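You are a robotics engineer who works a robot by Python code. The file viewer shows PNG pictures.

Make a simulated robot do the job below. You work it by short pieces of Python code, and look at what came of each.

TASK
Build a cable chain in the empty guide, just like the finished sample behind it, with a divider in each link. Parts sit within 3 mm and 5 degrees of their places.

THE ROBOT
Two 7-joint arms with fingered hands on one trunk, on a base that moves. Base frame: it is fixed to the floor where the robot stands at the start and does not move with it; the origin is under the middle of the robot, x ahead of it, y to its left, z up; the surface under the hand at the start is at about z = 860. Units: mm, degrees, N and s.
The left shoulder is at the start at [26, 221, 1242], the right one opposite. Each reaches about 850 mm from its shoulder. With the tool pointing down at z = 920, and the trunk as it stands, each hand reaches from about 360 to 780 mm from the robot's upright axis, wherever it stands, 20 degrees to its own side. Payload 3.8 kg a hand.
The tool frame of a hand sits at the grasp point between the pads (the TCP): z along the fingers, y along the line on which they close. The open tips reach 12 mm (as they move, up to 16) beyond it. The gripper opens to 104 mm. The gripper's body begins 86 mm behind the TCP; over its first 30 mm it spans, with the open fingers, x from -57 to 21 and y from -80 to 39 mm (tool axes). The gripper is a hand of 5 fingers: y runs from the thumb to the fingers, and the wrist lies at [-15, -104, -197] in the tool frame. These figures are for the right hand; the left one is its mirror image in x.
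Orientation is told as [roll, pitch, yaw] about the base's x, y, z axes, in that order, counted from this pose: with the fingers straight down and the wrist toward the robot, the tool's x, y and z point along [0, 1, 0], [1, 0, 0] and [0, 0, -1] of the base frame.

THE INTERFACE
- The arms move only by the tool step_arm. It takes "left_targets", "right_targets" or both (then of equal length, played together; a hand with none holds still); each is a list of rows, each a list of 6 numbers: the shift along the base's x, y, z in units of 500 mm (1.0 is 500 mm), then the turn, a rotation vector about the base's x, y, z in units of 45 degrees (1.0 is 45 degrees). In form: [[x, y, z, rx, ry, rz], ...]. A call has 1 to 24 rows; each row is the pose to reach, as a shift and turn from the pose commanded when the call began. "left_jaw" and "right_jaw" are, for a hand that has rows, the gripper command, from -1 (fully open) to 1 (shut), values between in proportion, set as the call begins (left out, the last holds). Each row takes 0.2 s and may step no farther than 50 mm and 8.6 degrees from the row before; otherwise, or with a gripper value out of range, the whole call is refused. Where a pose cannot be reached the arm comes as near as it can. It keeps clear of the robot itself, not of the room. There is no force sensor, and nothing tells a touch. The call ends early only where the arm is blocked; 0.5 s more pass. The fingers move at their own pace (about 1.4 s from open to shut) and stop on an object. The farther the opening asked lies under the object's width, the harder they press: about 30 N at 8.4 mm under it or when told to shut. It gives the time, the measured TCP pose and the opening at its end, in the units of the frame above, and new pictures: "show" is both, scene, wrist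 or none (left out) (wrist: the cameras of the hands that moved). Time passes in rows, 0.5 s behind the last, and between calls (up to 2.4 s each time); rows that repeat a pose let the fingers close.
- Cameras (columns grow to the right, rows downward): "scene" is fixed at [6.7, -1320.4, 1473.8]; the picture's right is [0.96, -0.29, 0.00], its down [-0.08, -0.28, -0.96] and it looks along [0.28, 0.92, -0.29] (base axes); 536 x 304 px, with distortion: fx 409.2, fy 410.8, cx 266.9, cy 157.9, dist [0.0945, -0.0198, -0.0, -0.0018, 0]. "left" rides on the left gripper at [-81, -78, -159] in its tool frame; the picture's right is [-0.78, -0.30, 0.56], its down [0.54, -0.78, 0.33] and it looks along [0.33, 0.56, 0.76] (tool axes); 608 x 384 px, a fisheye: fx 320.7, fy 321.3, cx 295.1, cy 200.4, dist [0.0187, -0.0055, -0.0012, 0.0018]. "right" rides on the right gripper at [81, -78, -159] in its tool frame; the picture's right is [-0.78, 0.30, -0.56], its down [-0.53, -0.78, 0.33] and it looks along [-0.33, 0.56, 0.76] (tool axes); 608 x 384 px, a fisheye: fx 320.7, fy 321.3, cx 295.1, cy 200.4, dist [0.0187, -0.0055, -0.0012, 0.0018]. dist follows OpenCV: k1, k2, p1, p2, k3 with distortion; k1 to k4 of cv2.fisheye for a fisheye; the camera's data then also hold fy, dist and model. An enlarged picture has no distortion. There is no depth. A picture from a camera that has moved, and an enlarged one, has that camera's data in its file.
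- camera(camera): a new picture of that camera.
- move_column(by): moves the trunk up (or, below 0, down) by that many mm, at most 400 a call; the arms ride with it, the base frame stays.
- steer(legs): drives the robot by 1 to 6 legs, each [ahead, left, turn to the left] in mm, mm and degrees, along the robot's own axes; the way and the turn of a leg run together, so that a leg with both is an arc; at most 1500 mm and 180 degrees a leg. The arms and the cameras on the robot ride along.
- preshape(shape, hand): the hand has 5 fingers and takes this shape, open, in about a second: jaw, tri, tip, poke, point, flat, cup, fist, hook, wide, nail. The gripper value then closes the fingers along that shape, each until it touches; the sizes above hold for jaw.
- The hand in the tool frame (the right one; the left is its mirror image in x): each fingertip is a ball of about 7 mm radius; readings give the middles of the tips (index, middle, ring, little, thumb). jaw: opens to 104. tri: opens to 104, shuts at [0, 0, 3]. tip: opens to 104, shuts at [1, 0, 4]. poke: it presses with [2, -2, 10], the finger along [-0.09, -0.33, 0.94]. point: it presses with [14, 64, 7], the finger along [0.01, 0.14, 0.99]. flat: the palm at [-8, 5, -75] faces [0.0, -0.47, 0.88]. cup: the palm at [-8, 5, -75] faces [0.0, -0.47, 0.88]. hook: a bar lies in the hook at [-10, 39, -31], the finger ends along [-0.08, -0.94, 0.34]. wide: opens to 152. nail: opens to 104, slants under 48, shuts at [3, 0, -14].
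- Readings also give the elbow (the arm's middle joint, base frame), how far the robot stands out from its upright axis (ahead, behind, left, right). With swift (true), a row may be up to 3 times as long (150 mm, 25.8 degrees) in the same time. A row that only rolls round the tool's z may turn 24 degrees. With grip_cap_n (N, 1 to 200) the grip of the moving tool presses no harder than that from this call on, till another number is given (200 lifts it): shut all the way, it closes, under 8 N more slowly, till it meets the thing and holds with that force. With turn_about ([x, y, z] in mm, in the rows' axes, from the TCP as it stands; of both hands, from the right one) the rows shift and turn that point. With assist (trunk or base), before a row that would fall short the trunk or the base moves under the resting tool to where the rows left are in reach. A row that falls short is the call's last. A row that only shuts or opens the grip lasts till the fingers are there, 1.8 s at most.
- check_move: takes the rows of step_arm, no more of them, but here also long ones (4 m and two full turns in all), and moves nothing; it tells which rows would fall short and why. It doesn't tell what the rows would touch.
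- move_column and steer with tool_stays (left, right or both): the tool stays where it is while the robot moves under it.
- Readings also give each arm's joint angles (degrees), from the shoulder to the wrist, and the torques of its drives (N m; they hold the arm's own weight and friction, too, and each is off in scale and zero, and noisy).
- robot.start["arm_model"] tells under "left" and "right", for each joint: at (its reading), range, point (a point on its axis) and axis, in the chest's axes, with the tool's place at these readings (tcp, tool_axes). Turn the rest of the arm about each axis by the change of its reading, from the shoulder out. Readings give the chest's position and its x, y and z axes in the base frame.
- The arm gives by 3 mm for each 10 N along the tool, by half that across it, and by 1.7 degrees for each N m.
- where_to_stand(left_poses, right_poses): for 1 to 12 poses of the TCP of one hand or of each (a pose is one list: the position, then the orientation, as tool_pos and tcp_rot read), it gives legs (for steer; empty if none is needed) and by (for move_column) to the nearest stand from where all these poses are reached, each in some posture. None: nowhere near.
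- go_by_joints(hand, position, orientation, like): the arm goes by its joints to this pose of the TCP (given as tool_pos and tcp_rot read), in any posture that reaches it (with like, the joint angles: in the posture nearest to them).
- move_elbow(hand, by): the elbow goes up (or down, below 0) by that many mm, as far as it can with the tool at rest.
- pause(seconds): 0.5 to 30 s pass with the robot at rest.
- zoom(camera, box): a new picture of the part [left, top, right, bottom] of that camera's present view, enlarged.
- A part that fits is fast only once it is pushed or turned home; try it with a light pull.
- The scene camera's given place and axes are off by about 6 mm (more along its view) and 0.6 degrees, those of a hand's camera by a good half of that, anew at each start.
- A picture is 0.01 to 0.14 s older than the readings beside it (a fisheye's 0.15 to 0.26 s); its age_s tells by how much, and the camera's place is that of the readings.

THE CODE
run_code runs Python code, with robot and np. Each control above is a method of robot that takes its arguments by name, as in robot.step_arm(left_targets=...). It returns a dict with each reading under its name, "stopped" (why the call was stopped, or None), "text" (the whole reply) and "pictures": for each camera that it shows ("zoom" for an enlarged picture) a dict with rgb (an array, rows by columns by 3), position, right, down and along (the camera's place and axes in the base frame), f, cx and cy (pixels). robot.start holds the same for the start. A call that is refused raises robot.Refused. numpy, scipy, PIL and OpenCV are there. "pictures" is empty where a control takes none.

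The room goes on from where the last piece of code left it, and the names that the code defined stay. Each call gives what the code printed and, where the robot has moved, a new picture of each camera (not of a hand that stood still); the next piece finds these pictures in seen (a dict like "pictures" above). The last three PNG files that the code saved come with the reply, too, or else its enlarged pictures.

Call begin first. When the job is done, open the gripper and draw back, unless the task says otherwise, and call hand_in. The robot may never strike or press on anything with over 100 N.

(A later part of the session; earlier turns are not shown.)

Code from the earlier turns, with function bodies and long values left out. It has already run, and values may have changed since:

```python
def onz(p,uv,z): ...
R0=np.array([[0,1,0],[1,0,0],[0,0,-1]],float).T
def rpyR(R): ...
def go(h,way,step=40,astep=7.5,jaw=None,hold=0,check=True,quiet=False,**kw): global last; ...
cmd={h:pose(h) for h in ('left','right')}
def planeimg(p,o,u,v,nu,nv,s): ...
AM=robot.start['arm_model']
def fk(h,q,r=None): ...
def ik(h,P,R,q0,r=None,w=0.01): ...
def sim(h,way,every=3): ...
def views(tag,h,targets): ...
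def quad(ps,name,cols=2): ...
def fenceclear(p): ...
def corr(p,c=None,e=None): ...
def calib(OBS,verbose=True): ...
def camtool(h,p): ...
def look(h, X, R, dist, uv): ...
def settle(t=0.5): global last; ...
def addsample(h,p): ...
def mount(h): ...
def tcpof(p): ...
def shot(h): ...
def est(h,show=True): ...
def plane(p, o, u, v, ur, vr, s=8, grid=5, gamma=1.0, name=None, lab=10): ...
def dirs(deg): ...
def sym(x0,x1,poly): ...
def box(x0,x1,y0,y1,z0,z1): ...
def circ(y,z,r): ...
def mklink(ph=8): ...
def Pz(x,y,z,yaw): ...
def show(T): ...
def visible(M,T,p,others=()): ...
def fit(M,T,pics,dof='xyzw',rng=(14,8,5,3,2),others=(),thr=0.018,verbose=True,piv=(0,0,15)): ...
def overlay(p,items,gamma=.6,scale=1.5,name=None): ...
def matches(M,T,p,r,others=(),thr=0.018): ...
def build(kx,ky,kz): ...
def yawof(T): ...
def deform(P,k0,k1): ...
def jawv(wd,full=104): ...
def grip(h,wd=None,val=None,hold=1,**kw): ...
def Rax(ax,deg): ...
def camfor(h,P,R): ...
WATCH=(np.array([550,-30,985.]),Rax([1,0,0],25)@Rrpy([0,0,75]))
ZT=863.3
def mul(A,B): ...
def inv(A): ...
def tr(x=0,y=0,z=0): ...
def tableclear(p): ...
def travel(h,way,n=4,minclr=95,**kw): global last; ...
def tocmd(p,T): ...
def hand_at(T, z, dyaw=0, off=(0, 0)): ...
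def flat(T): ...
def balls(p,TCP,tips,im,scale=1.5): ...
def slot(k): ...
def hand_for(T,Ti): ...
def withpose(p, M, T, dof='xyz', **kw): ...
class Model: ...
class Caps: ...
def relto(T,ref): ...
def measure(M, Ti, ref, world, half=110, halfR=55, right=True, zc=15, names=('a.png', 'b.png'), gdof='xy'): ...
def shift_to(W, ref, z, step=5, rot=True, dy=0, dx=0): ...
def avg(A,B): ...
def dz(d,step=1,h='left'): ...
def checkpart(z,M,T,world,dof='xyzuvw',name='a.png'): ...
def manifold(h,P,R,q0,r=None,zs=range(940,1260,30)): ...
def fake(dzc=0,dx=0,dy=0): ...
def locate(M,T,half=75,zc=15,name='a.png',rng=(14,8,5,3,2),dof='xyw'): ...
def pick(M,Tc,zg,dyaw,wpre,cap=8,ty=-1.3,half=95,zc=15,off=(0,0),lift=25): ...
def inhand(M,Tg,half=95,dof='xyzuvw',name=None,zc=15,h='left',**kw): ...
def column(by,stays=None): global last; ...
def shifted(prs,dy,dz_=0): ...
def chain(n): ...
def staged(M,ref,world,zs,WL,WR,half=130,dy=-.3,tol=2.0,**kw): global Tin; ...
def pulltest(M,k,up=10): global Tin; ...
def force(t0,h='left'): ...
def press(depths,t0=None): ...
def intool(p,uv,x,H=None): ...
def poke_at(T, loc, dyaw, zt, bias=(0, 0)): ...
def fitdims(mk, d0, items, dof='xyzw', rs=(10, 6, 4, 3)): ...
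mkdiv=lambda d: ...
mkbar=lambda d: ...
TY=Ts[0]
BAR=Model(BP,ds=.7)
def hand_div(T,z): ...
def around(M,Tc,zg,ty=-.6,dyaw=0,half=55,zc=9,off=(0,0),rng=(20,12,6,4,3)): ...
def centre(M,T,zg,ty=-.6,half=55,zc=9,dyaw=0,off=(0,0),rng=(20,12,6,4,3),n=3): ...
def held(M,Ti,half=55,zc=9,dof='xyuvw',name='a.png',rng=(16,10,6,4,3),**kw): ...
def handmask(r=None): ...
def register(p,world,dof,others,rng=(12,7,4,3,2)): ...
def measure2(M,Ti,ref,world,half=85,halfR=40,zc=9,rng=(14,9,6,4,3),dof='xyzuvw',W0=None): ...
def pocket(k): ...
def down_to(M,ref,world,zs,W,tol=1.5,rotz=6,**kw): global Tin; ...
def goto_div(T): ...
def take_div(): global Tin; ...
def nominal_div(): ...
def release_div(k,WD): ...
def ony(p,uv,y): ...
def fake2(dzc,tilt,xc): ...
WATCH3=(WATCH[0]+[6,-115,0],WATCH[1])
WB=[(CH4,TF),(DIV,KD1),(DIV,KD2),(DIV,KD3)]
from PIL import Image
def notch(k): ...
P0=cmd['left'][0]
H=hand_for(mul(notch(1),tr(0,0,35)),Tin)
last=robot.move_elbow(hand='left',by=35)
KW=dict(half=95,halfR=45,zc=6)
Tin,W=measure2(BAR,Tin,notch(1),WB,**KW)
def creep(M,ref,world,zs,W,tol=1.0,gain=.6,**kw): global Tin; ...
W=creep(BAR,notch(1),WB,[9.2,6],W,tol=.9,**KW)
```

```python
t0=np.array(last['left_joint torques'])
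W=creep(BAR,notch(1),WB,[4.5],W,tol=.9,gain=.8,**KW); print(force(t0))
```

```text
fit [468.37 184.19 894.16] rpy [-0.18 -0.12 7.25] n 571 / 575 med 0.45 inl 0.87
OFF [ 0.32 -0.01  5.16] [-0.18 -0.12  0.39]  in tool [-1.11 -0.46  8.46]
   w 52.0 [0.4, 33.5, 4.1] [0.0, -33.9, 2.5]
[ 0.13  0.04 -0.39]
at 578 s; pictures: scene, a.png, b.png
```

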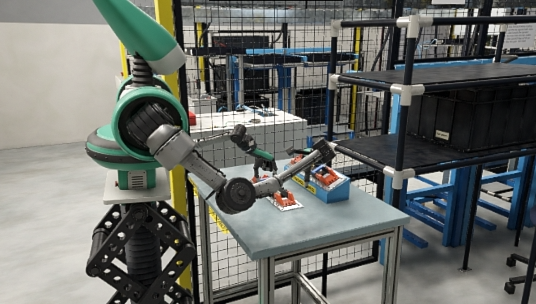

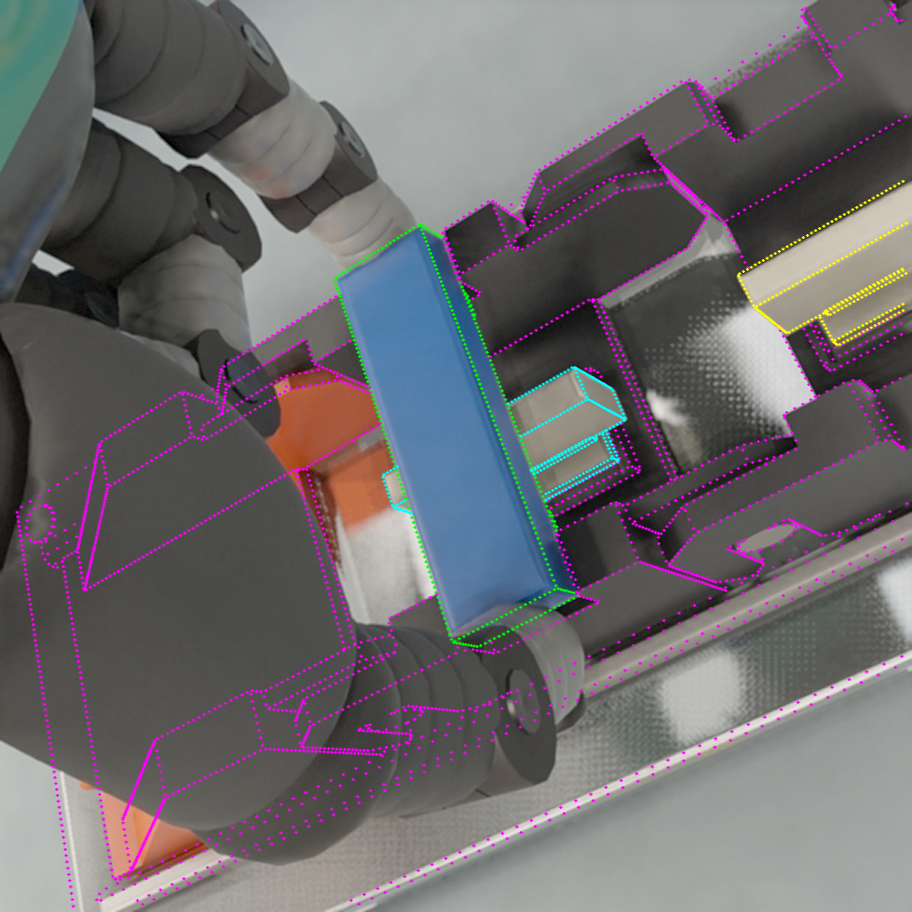

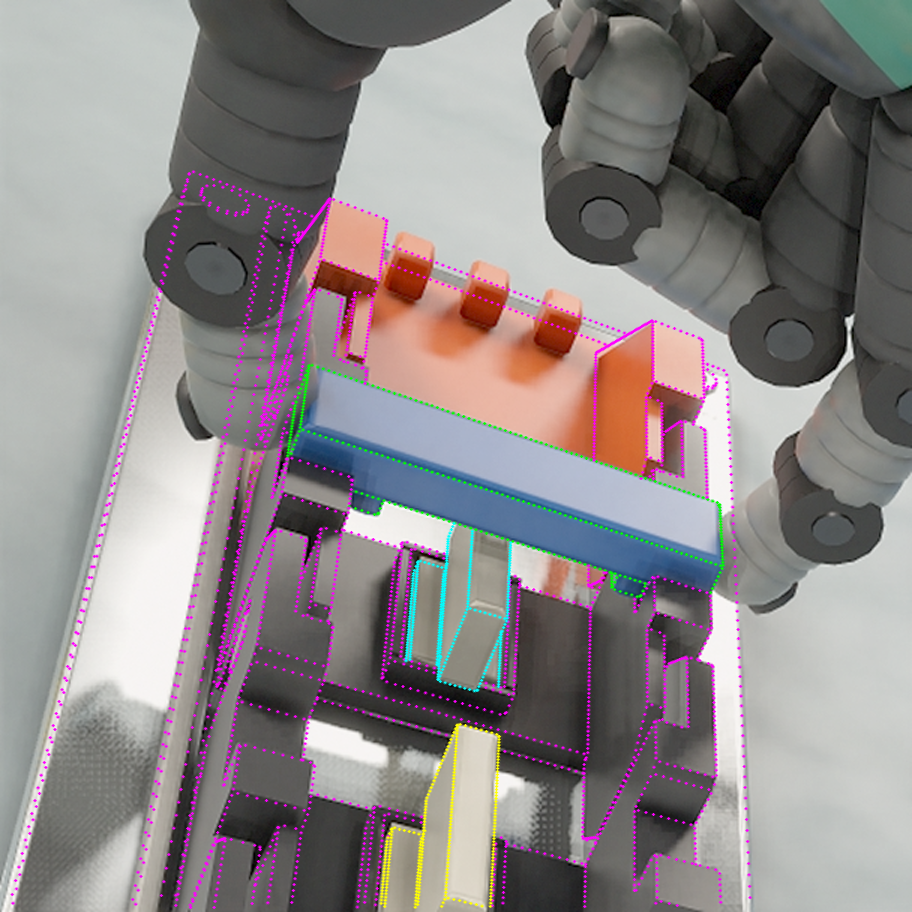

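```python
W=creep(BAR,notch(1),WB,[2.3,0.0],W,tol=.9,gain=.7,**KW); print(force(t0))
```

```text
fit [468.51 183.89 891.54] rpy [-4.23 -0.33 6.88] n 546 / 553 med 0.50 inl 0.90
OFF [ 0.42 -0.32  2.54] [-4.23 -0.33  0.01]  in tool [-1.2  -0.31  9.18]
   w 52.0 [0.4, 33.5, 4.1] [0.0, -33.9, 2.5]
HALT
[-0.16  0.15 -0.39]
at 580 s; pictures: scene, left, a.png, b.png
```

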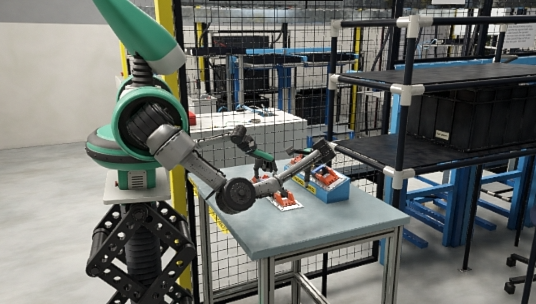

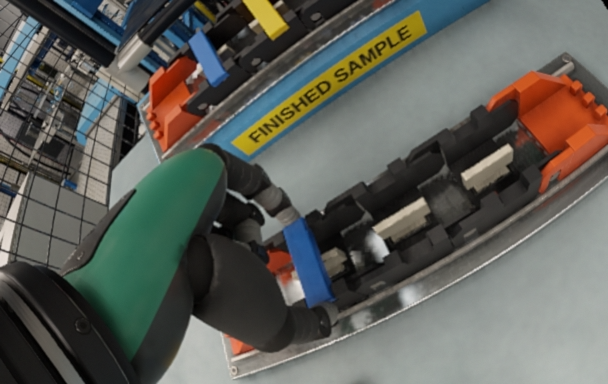

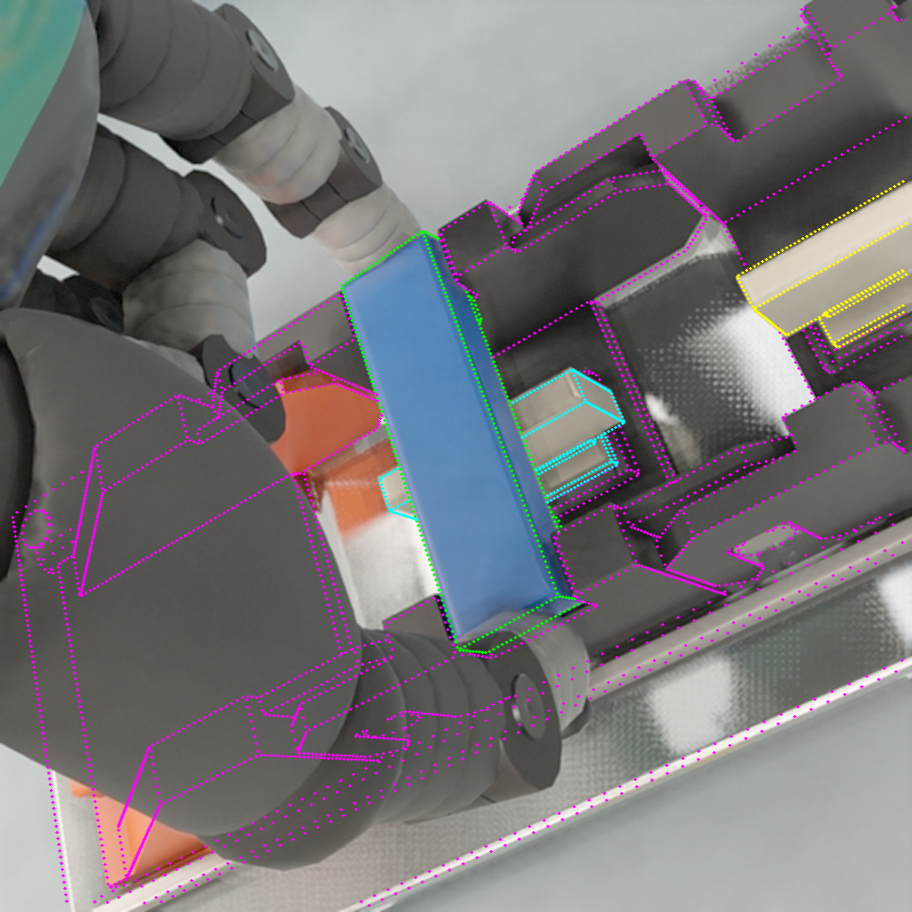

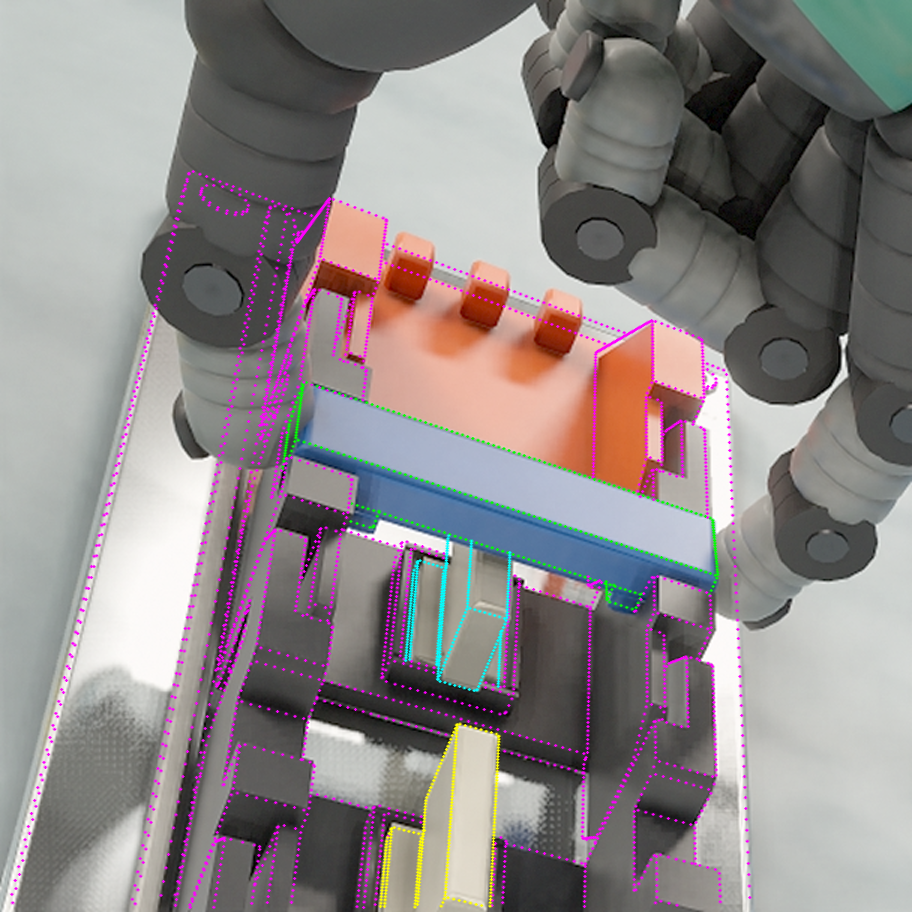

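```python
Tin=mul(inv(mul(W,inv(Tin))),(W[0],notch(1)[1]))
W=creep(BAR,notch(1),WB,[0.2],W,tol=.9,gain=.5,**KW); print(force(t0))
```

```text
fit [468.22 185.13 889.48] rpy [1.33 0.40 7.18] n 569 / 572 med 0.38 inl 0.88
OFF [0.28 0.94 0.48] [1.33 0.41 0.31]  in tool [ 0.34  0.64 10.55]
   w 52.0 [0.4, 33.5, 4.1] [0.0, -33.9, 2.5]
HALT
[-0.19  0.2   2.03]
at 581 s; pictures: scene, a.png, b.png
```

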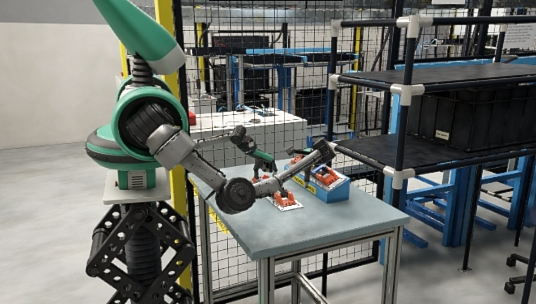

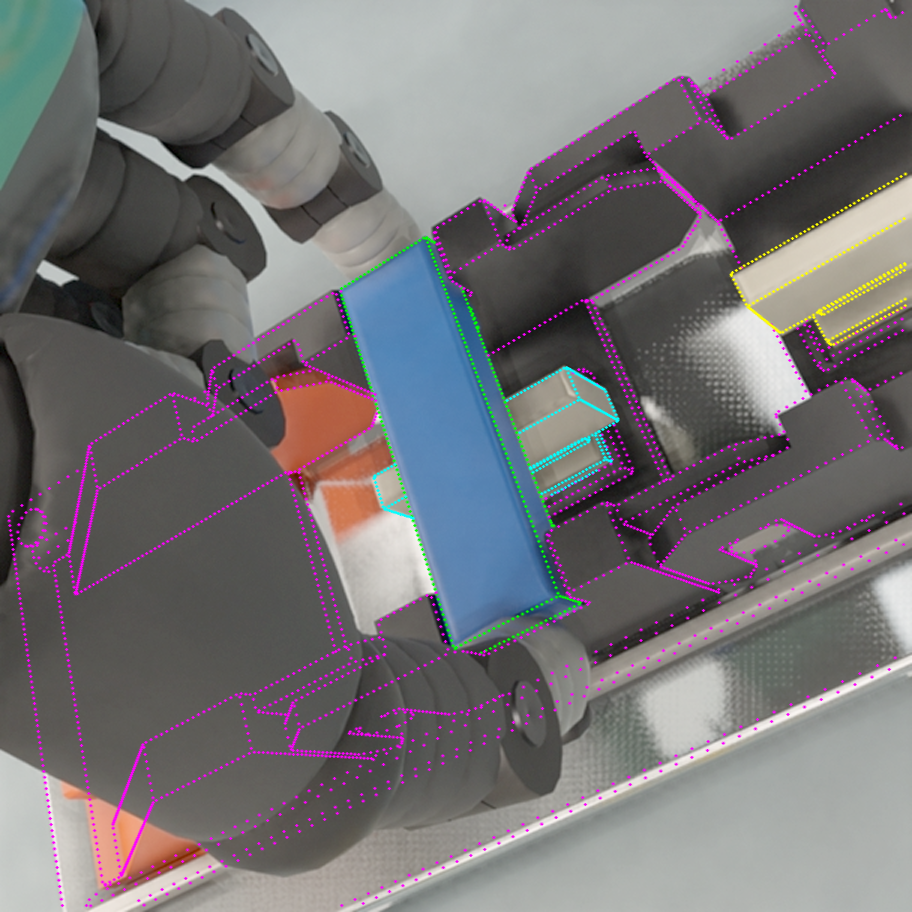

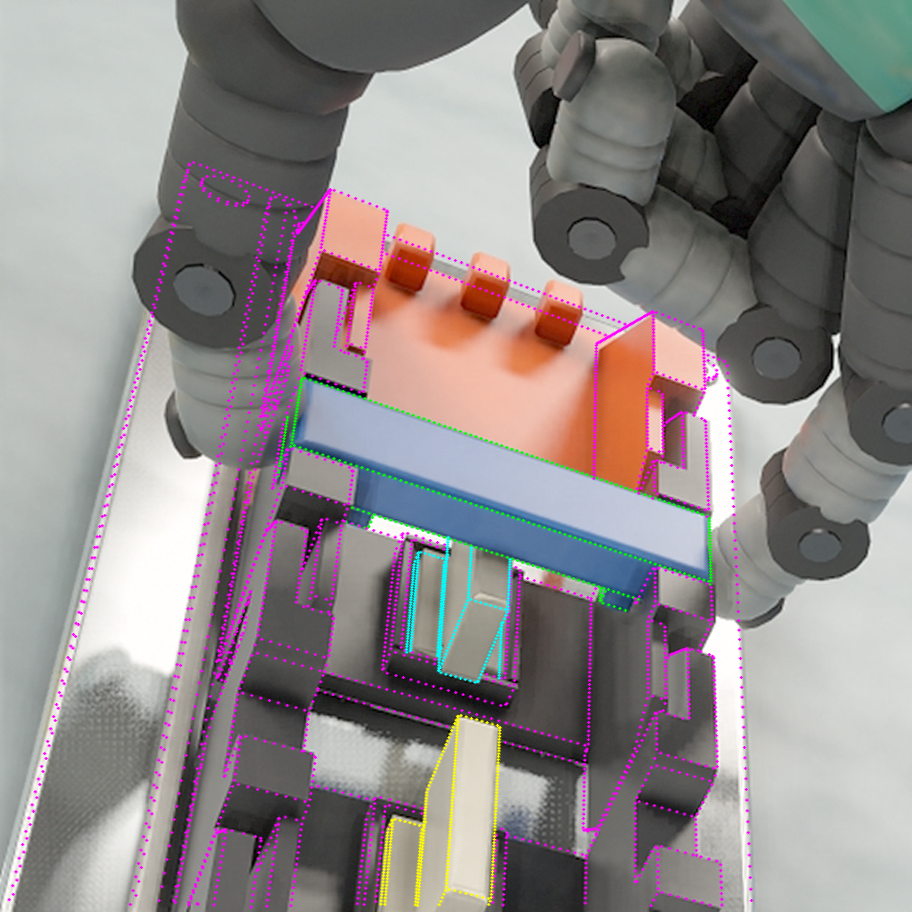

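```python
def release_bar(k,WB):
    grip('left',62,hold=3); grip('left',68,hold=1)
    dz(10,step=3); dz(35,step=8); grip('left',72,grip_cap_n=200)
    return measure2(BAR,Tin,notch(k),WB,W0=notch(k),**KW)[1]
KB1=release_bar(1,WB)
```

```text
w 63.9 [[-0.1, 38.9, 3.8], [8.9, -4.1, -46.3], [25.1, -6.6, -55.9], [35.6, -8.7, -62.1], [1.0, -38.5, 3.3]]
w 69.4 [[0.0, 40.5, 4.6], [8.9, -4.1, -46.3], [25.1, -6.6, -55.9], [35.6, -8.7, -62.1], [0.1, -42.4, 2.5]]
w 73.0 [[-0.1, 42.0, 4.3], [8.9, -4.1, -46.3], [25.1, -6.6, -55.9], [35.6, -8.7, -62.1], [-0.5, -45.0, 2.3]]
fit [468.08 184.62 889.88] rpy [1.00 0.17 6.93] n 642 / 643 med 0.27 inl 0.92
OFF [0.08 0.45 0.88] [1.   0.17 0.07]  in tool [ 0.7  -0.27 52.23]
at 589 s; pictures: scene, left, a.png, b.png
```

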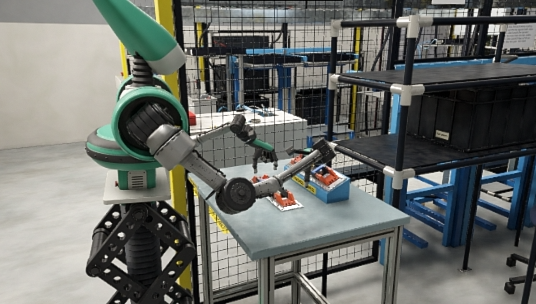

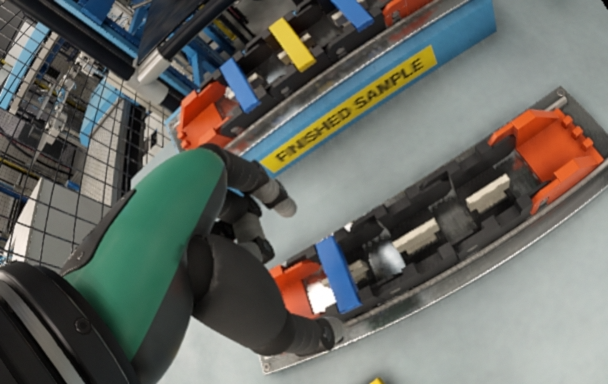

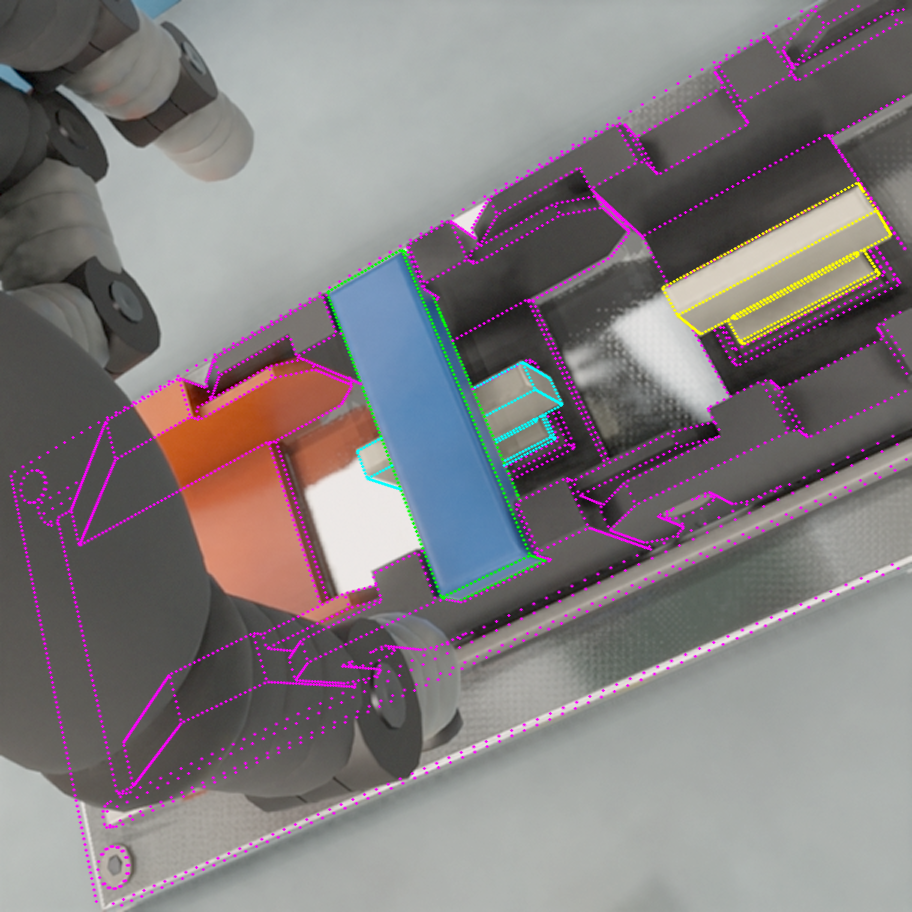

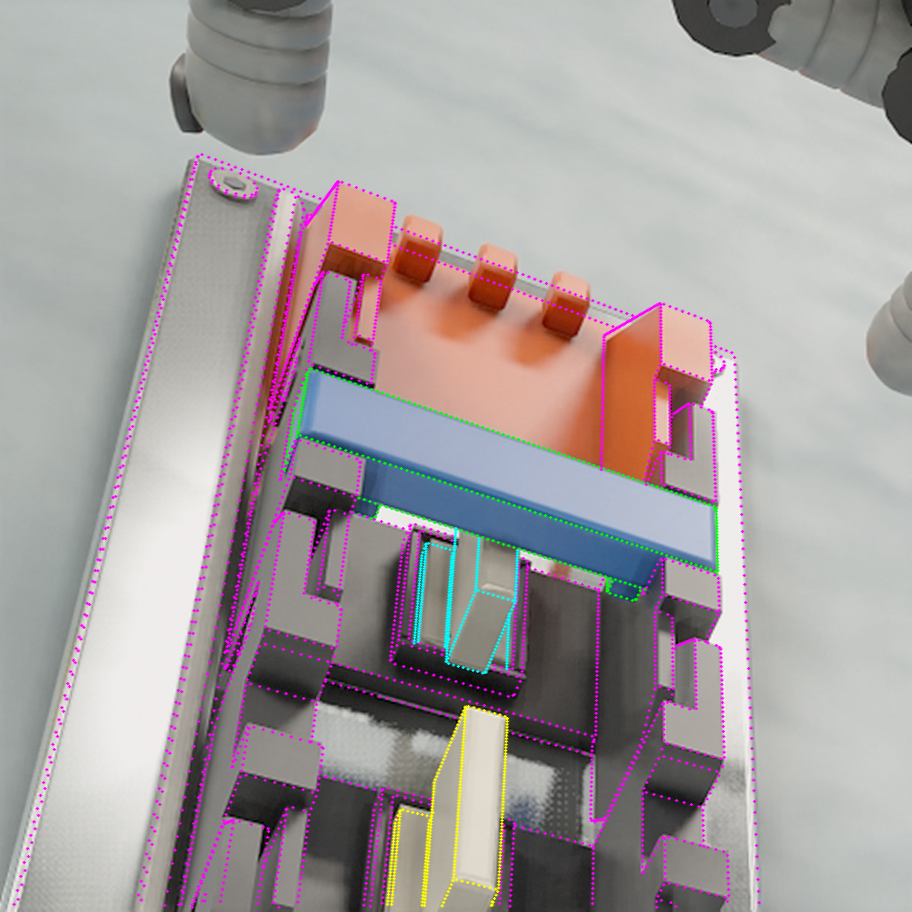

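```python
WB1=WB+[(BAR,KB1)]
P0=cmd['left'][0]
way=[(np.array([420,200,955.]),[0,0,-25]),hand_at(TY,75),hand_at(TY,11)]
sim('left',way,2)
TB=(np.array([300,150,ZT]),Rax([0,0,1],30))
for dy in (0,-180):
    H=hand_at(TB,11,dy); print(robot.where_to_stand(left_poses=[list(H[0])+list(rpyR(H[1]))])['text'])
```

```text
[458. 189. 944.] [-2. -1.  0.] e0.0 q [ 18.  42. -25. 125.  25. -83.  41.] elb [ 111.  407. 1032.] clr 113 wr [ 351.  209. 1139.] clr 357
[439. 194. 949.] [ -1.  -0. -12.] e0.0 q [ 15.  49. -21. 128.  36. -77.  30.] elb [  94.  433. 1051.] clr 87 wr [ 339.  234. 1146.] clr 329
[420. 200. 955.] [  0.   0. -25.] e0.0 q [ 12.  55. -17. 129.  47. -71.  18.] elb [  80.  454. 1072.] clr 68 wr [ 332.  258. 1152.] clr 305
[403. 202. 949.] [  0.   0. -38.] e0.0 q [  8.  59. -14. 128.  59. -66.   2.] elb [  67.  467. 1088.] clr 59 wr [ 331.  279. 1147.] clr 287
[387. 204. 944.] [  0.   0. -52.] e0.0 q [  6.  62. -12. 127.  71. -64. -15.] elb [  61.  475. 1099.] clr 57 wr [ 334.  296. 1141.] clr 275
[370. 207. 938.] [  0.   0. -65.] e0.0 q [  5.  62. -12. 124.  81. -66. -32.] elb [  59.  477. 1103.] clr 56 wr [ 340.  308. 1136.] clr 267
[370. 207. 874.] [  0.   0. -65.] e0.0 q [  2.  58. -17. 119.  76. -61. -38.] elb [  51.  465. 1082.] clr 70 wr [ 340.  308. 1072.] clr 267
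legs: []
by: 0.0
legs: []
by: 0.0
at 589 s; pictures: scene
```

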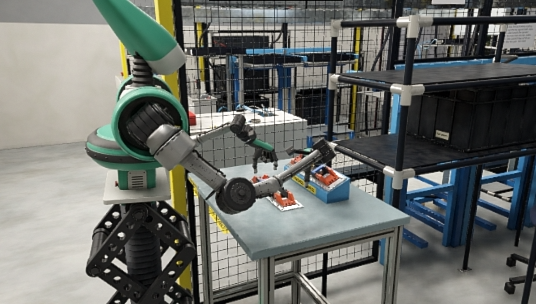

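```python
q0=np.array(last['left_joint angles'],float)
for nm,H in (('Y75',hand_at(TY,75)),('Y11',hand_at(TY,11)),('B75',hand_at(TB,75)),('B11',hand_at(TB,11))):
    print(nm); manifold('left',H[0],H[1],q0,zs=range(950,1120,25))
print(AM['left']['range'])
```

```text
Y75
   ze 950 q [   7.    1.   15.  124.   41. -115.  -58.] elb [ 75. 236. 953.] clr 285 151
   ze 975 q [   3.   23.    7.  124.   59. -100.  -45.] elb [ 54. 339. 975.] clr 185 168
   ze 1000 q [  2.  34.   3. 124.  65. -91. -40.] elb [  50.  385. 1000.] clr 142 181
   ze 1025 q [  2.  42.  -0. 124.  70. -84. -37.] elb [  50.  417. 1025.] clr 113 194
   ze 1050 q [  2.  49.  -4. 124.  74. -78. -35.] elb [  51.  441. 1050.] clr 90 208
   ze 1075 q [  3.  56.  -7. 124.  78. -72. -34.] elb [  55.  460. 1075.] clr 72 224
   ze 1100 q [  5.  62. -11. 124.  81. -67. -32.] elb [  59.  476. 1100.] clr 57 241
Y11
   ze 950 q [   0.    4.   13.  119.   42. -104.  -63.] elb [ 40. 246. 950.] clr 280 182
   ze 975 q [ -3.  24.   4. 119.  57. -89. -51.] elb [ 27. 343. 975.] clr 190 192
   ze 1000 q [ -3.  35.  -1. 119.  63. -81. -46.] elb [  28.  387. 1000.] clr 149 198
   ze 1025 q [ -3.  43.  -5. 119.  68. -74. -43.] elb [  33.  418. 1025.] clr 119 206
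   ze 1050 q [ -1.  50. -10. 119.  72. -68. -40.] elb [  40.  442. 1050.] clr 95 216
   ze 1075 q [  1.  57. -15. 119.  75. -62. -39.] elb [  49.  461. 1075.] clr 75 228
   ze 1100 q [  5.  63. -22. 119.  78. -57. -37.] elb [  58.  476. 1100.] clr 58 242
B75
B11
   ze 975 q [ -12.   26.  -35.  140.  -24. -100.   66.] elb [-20. 334. 975.] clr 219 237
   ze 1000 q [   1.   39.  -46.  140.  -13. -104.   80.] elb [  37.  386. 1000.] clr 146 191
   ze 1025 q [  12.   45.  -56.  140.   -5. -106.   90.] elb [  77.  412. 1025.] clr 110 175
   ze 1050 q [  24.   50.  -66.  140.    1. -106.   99.] elb [ 110.  426. 1050.] clr 94 175
   ze 1075 q [  35.   52.  -77.  140.    7. -106.  106.] elb [ 139.  434. 1075.] clr 86 187
   ze 1100 q [  47.   53.  -88.  140.   12. -105.  113.] elb [ 165.  437. 1100.] clr 83 207
[[-66.0, 170.0], [-23.0, 147.0], [-147.0, 147.0], [2.0, 144.0], [-164.0, 164.0], [-115.0, 115.0], [-172.0, 172.0]]
at 589 s; pictures: none, as the robot has not moved
```

```python
travel('left',[(np.array([420,200,950.]),[0,0,-25]),hand_at(TY,70)],n=2,minclr=115)
T1,Tc,z=locate(BAR,TY,half=70,zc=6,rng=(24,14,8,4,3),name='b.png')
Tf,z,W_=held(BAR,mul(inv(tcpof(z)),T1),half=70,zc=6,dof='xyzw',name='a.png')
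```

```text
elbow moved [122.0, 393.3, 1022.2] [110.1, 359.5, 999.5]
  elbow moved [93.3, 386.8, 1009.8] [83.3, 346.1, 983.4]
  elbow moved [47.0, 410.4, 1021.7] [50.4, 375.2, 990.9]
left t=596.5 pos [369.8, 204.7, 934.6] rot [-0.2, -0.2, -65.0] w 73.0 q [1.5, 32.4, 3.4, 124.2, 64.4, -91.5, -40.6] stopped None
   err [-0.05 -1.94  1.3 ] [-0.27  0.1   0.34] elbow [50.0, 378.1, 995.8] clr 149 179
fit [369.72 208.37 863.30] rpy [0.00 0.00 -65.30] n 348 / 348 med 0.40 inl 0.99
cmd frame [369.67 207.32 861.99] rpy [0.00 0.00 -65.63]
fit [370.04 208.31 862.46] rpy [0.00 0.00 -65.32] n 348 / 348 med 0.33 inl 0.98
in tool [ 0.38 -0.5  72.15] yaw -0.31 tilt [0.26 0.21]
at 597 s; pictures: scene, left, b.png, a.png
```

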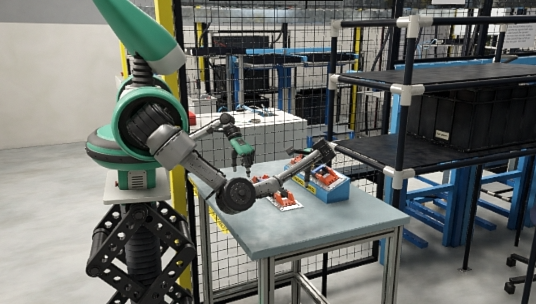

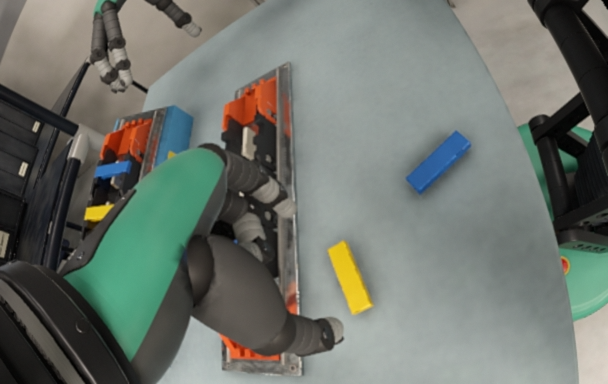

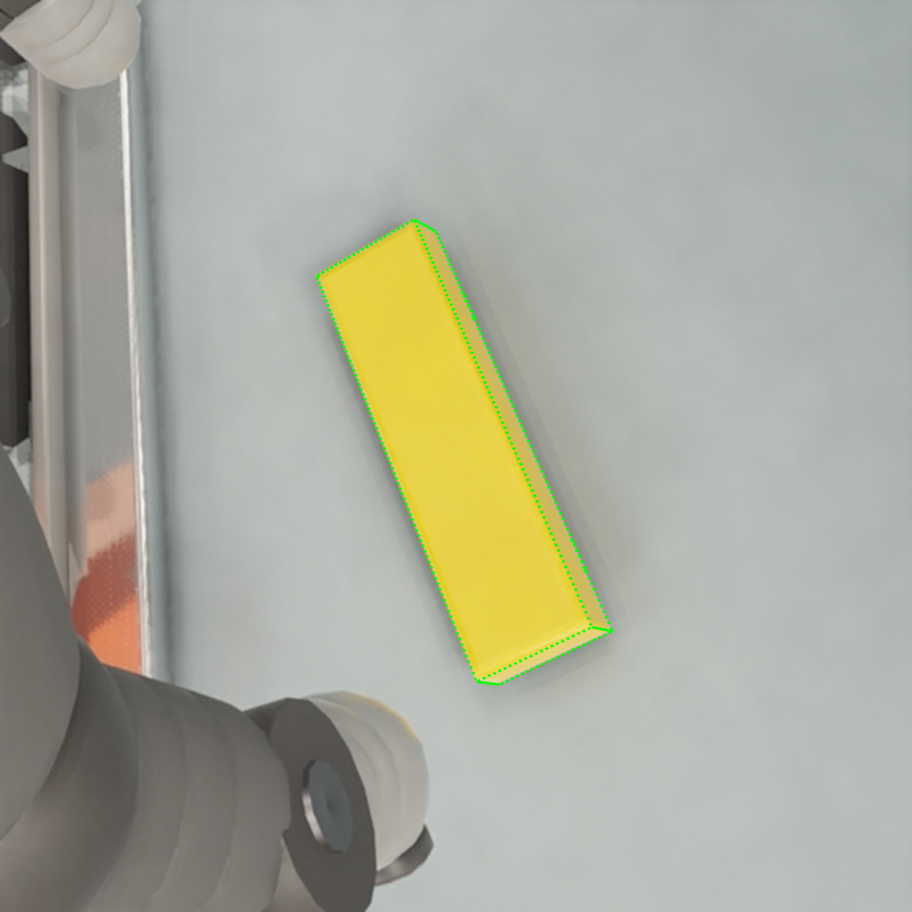

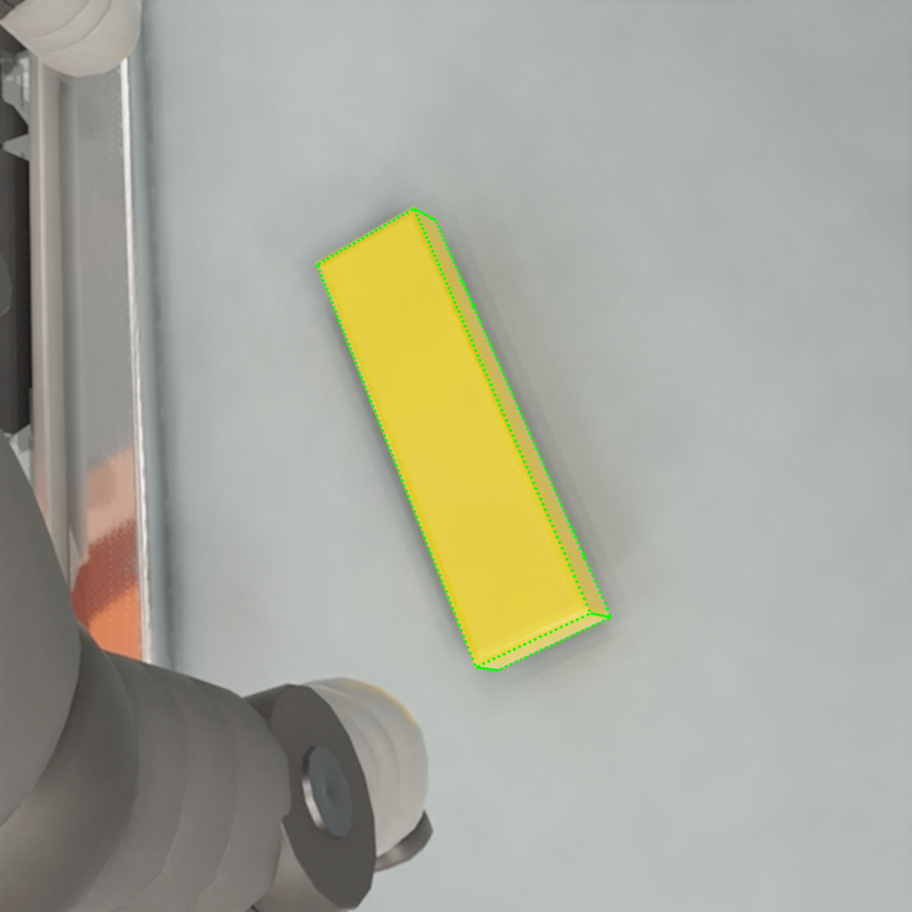

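```python
b=shot('left'); c=onz(b,(438,160),ZT+10) if True else None
print(c)
c=np.array(c).ravel()
e1=np.array(onz(b,(413,186),ZT+10)).ravel(); e2=np.array(onz(b,(463,137),ZT+10)).ravel(); d=e1-e2; yb=np.degrees(np.arctan2(d[1],d[0])); print(yb,np.linalg.norm(d))
TB,_,_=locate(BAR,(np.array([c[0],c[1],ZT]),Rax([0,0,1],yb)),half=60,zc=6,rng=(30,18,10,5,3),name='c.png')
def bar_down(Tf,zs):
    for zt in zs:
        d=Tf[0]-[.2,-.6,zt]; P,R=cmd['left']
        g=np.array([.8,.8,1]); 
        go('left',[(P+R@(d*[.8,.8,.3]),R),(P+R@(d*g),R)],step=8 if d[2]>10 else 2,quiet=True); settle()
        Tf,z,W_=held(BAR,(Tf[0]-d*g,Tf[1]),half=75,zc=6,dof='xyzw',name='a.png'); print('   reading z',last['left_tool_pos'][2]-ZT,'pic',tcpof(z)[0][2]-ZT,last['left_elbow'])
    return Tf
Tf=bar_down(Tf,[32])
r=robot.zoom(camera='right',box=[50,20,200,170]); Image.fromarray(r['pictures']['zoom']['rgb']).save('b.png')
```

```text
[[290.31 128.05 873.3 ]]
36.42874094349405 55.019666812818066
fit [294.57 126.44 863.30] rpy [0.00 0.00 35.64] n 351 / 355 med 0.61 inl 0.88
cmd frame [294.06 125.81 861.37] rpy [0.00 0.00 35.31]
fit [371.05 207.23 862.45] rpy [0.04 -0.09 -65.41] n 348 / 348 med 0.44 inl 0.97
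in tool [ 1.01 -1.37 32.23] yaw -0.34 tilt [0.26 0.21]
   reading z 30.600000000000023 pic 31.385191096189487 [32.3, 372.3, 989.8]
at 599 s; pictures: scene, left, c.png, a.png, b.png
```

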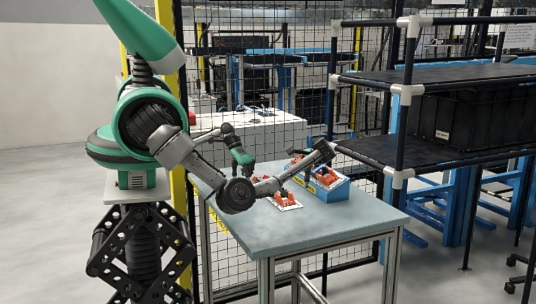

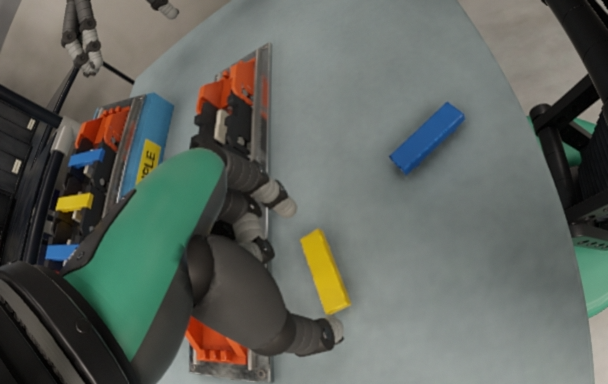

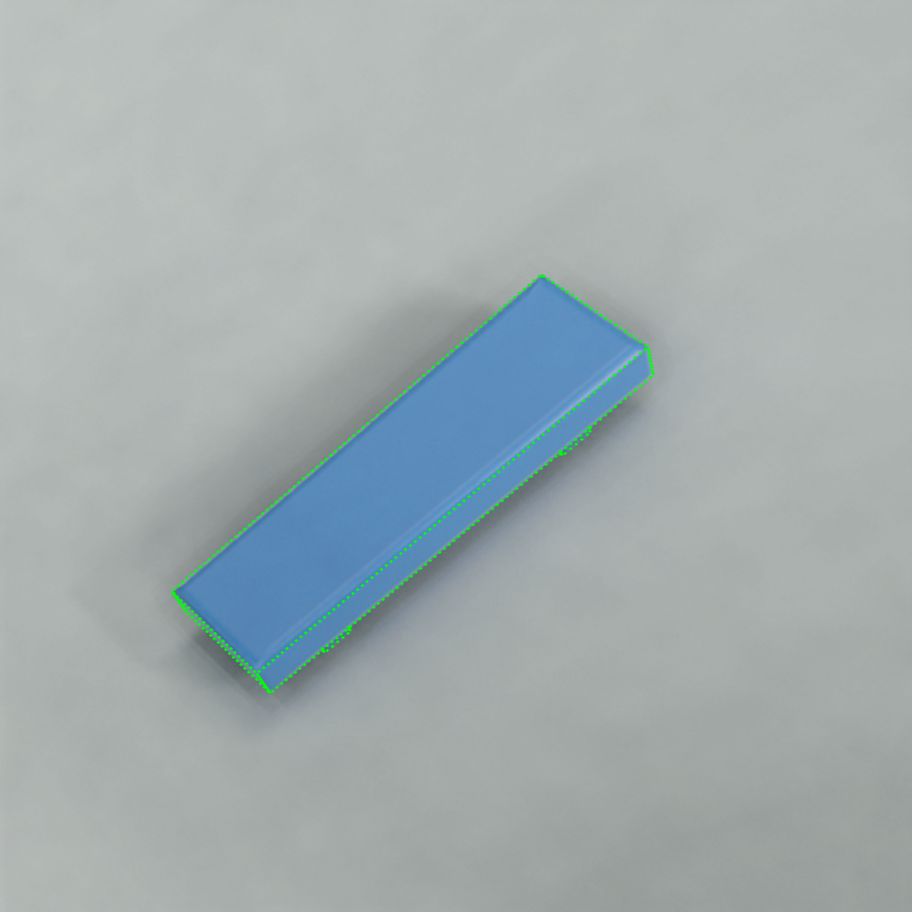

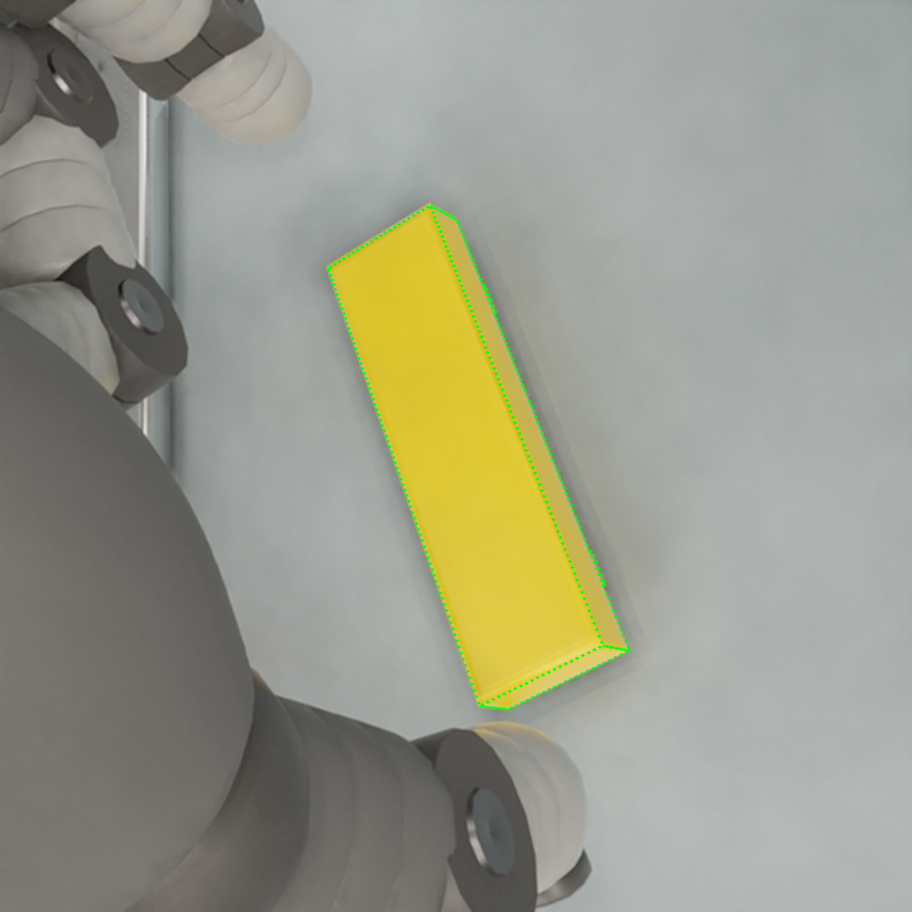

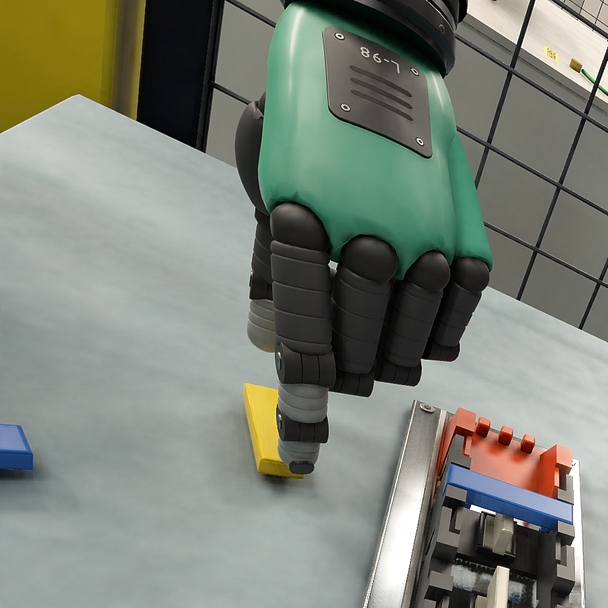

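```python
grip('left',67)
Tf=bar_down(Tf,[16])
r=robot.zoom(camera='right',box=[70,70,170,170]); Image.fromarray(r['pictures']['zoom']['rgb']).save('b.png')
```

```text
w 69.3 [[0.2, 41.1, 4.7], [8.9, -4.1, -46.3], [24.9, -7.2, -54.9], [36.2, -7.6, -62.0], [-0.5, -41.2, 2.9]]
fit [370.66 205.72 862.77] rpy [-0.07 0.02 -65.38] n 350 / 351 med 0.45 inl 0.96
in tool [-0.77 -0.93 15.41] yaw -0.28 tilt [0.26 0.21]
   reading z 14.0 pic 14.875643987801482 [29.7, 371.9, 989.3]
at 601 s; pictures: scene, left, a.png, b.png
```

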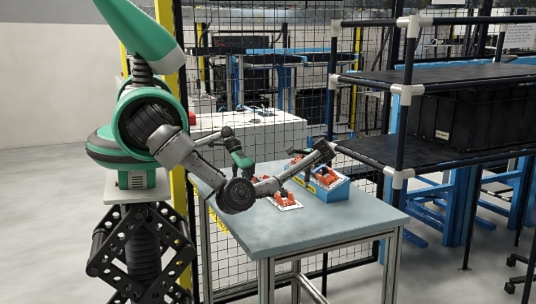

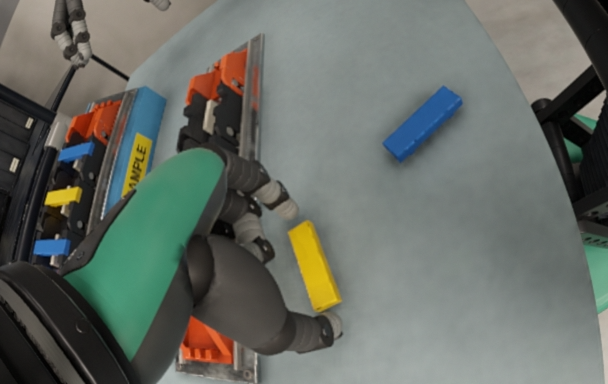

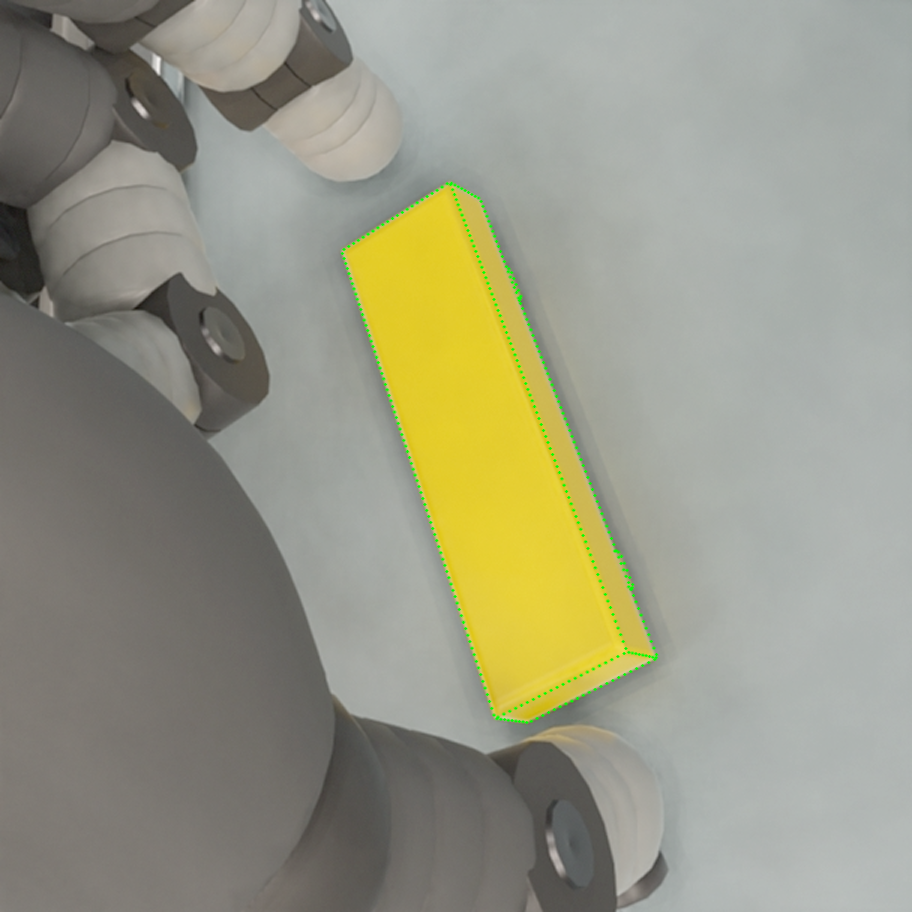

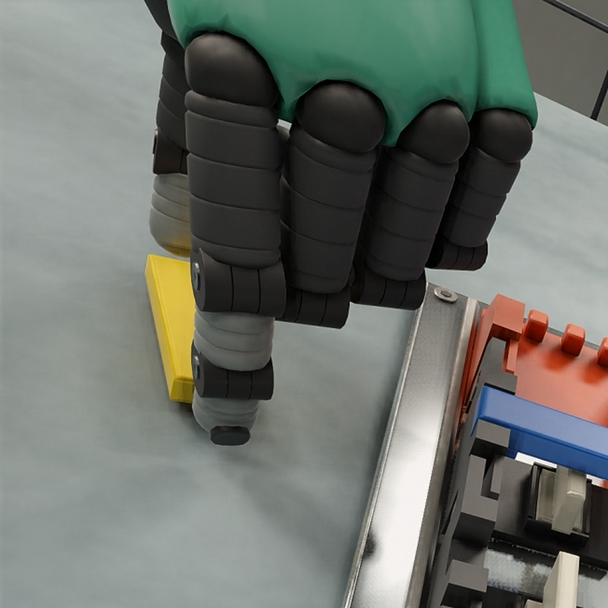

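```python
t0=np.array(last['left_joint torques'])
Tf=bar_down(Tf,[11.2]); print(force(t0))
assert abs(Tf[0][0])<1.3 and 10<Tf[0][2]<12.2
def take_bar():
    global Tin
    grip('left',61,grip_cap_n=5); grip('left',51,hold=4)
    Tin=(np.array([Tf[0][0],.4,Tf[0][2]-.4]),Tf[1])
    Tin,z,W_=held(BAR,Tin,half=75,zc=6,dof='xyuvw',name='b.png')
    dz(5,step=2.5); dz(10,step=5); print(last['left_gripper_width'],last['left_fingertips'])
    Tin,z,W_=held(BAR,Tin,half=75,zc=6,dof='xyuvw',name='a.png')
take_bar()
```

```text
fit [369.75 207.38 863.65] rpy [0.01 0.06 -65.34] n 352 / 352 med 0.40 inl 0.91
in tool [ 0.32 -0.07 11.7 ] yaw -0.29 tilt [0.26 0.21]
   reading z 10.800000000000068 pic 12.051125545365949 [26.5, 369.7, 989.0]
[-0.67  0.51  0.82]
w 63.5 [[-0.6, 38.4, 4.5], [8.9, -4.1, -46.3], [24.9, -7.2, -54.9], [37.0, -8.2, -62.1], [0.3, -38.6, 2.4]]
w 52.2 [[-0.3, 33.5, 3.8], [8.2, -3.2, -56.9], [24.5, -5.4, -64.1], [35.3, -7.0, -68.7], [0.3, -33.0, 2.8]]
fit [370.15 206.65 863.86] rpy [0.73 0.29 -64.81] n 294 / 296 med 0.31 inl 0.88
in tool [ 0.27  0.71 11.3 ] yaw 0.25 tilt [0.98 0.44]
52.0 [[-0.2, 33.6, 3.8], [10.0, -2.7, -54.1], [24.7, -6.2, -62.5], [37.1, -6.6, -67.7], [-0.2, -33.4, 2.8]]
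fit [369.41 206.93 877.43] rpy [-0.79 -0.34 -65.54] n 297 / 297 med 0.55 inl 0.67
in tool [-0.06  0.62 11.3 ] yaw -0.41 tilt [-0.52 -0.27]
at 609 s; pictures: scene, left, b.png, a.png
```

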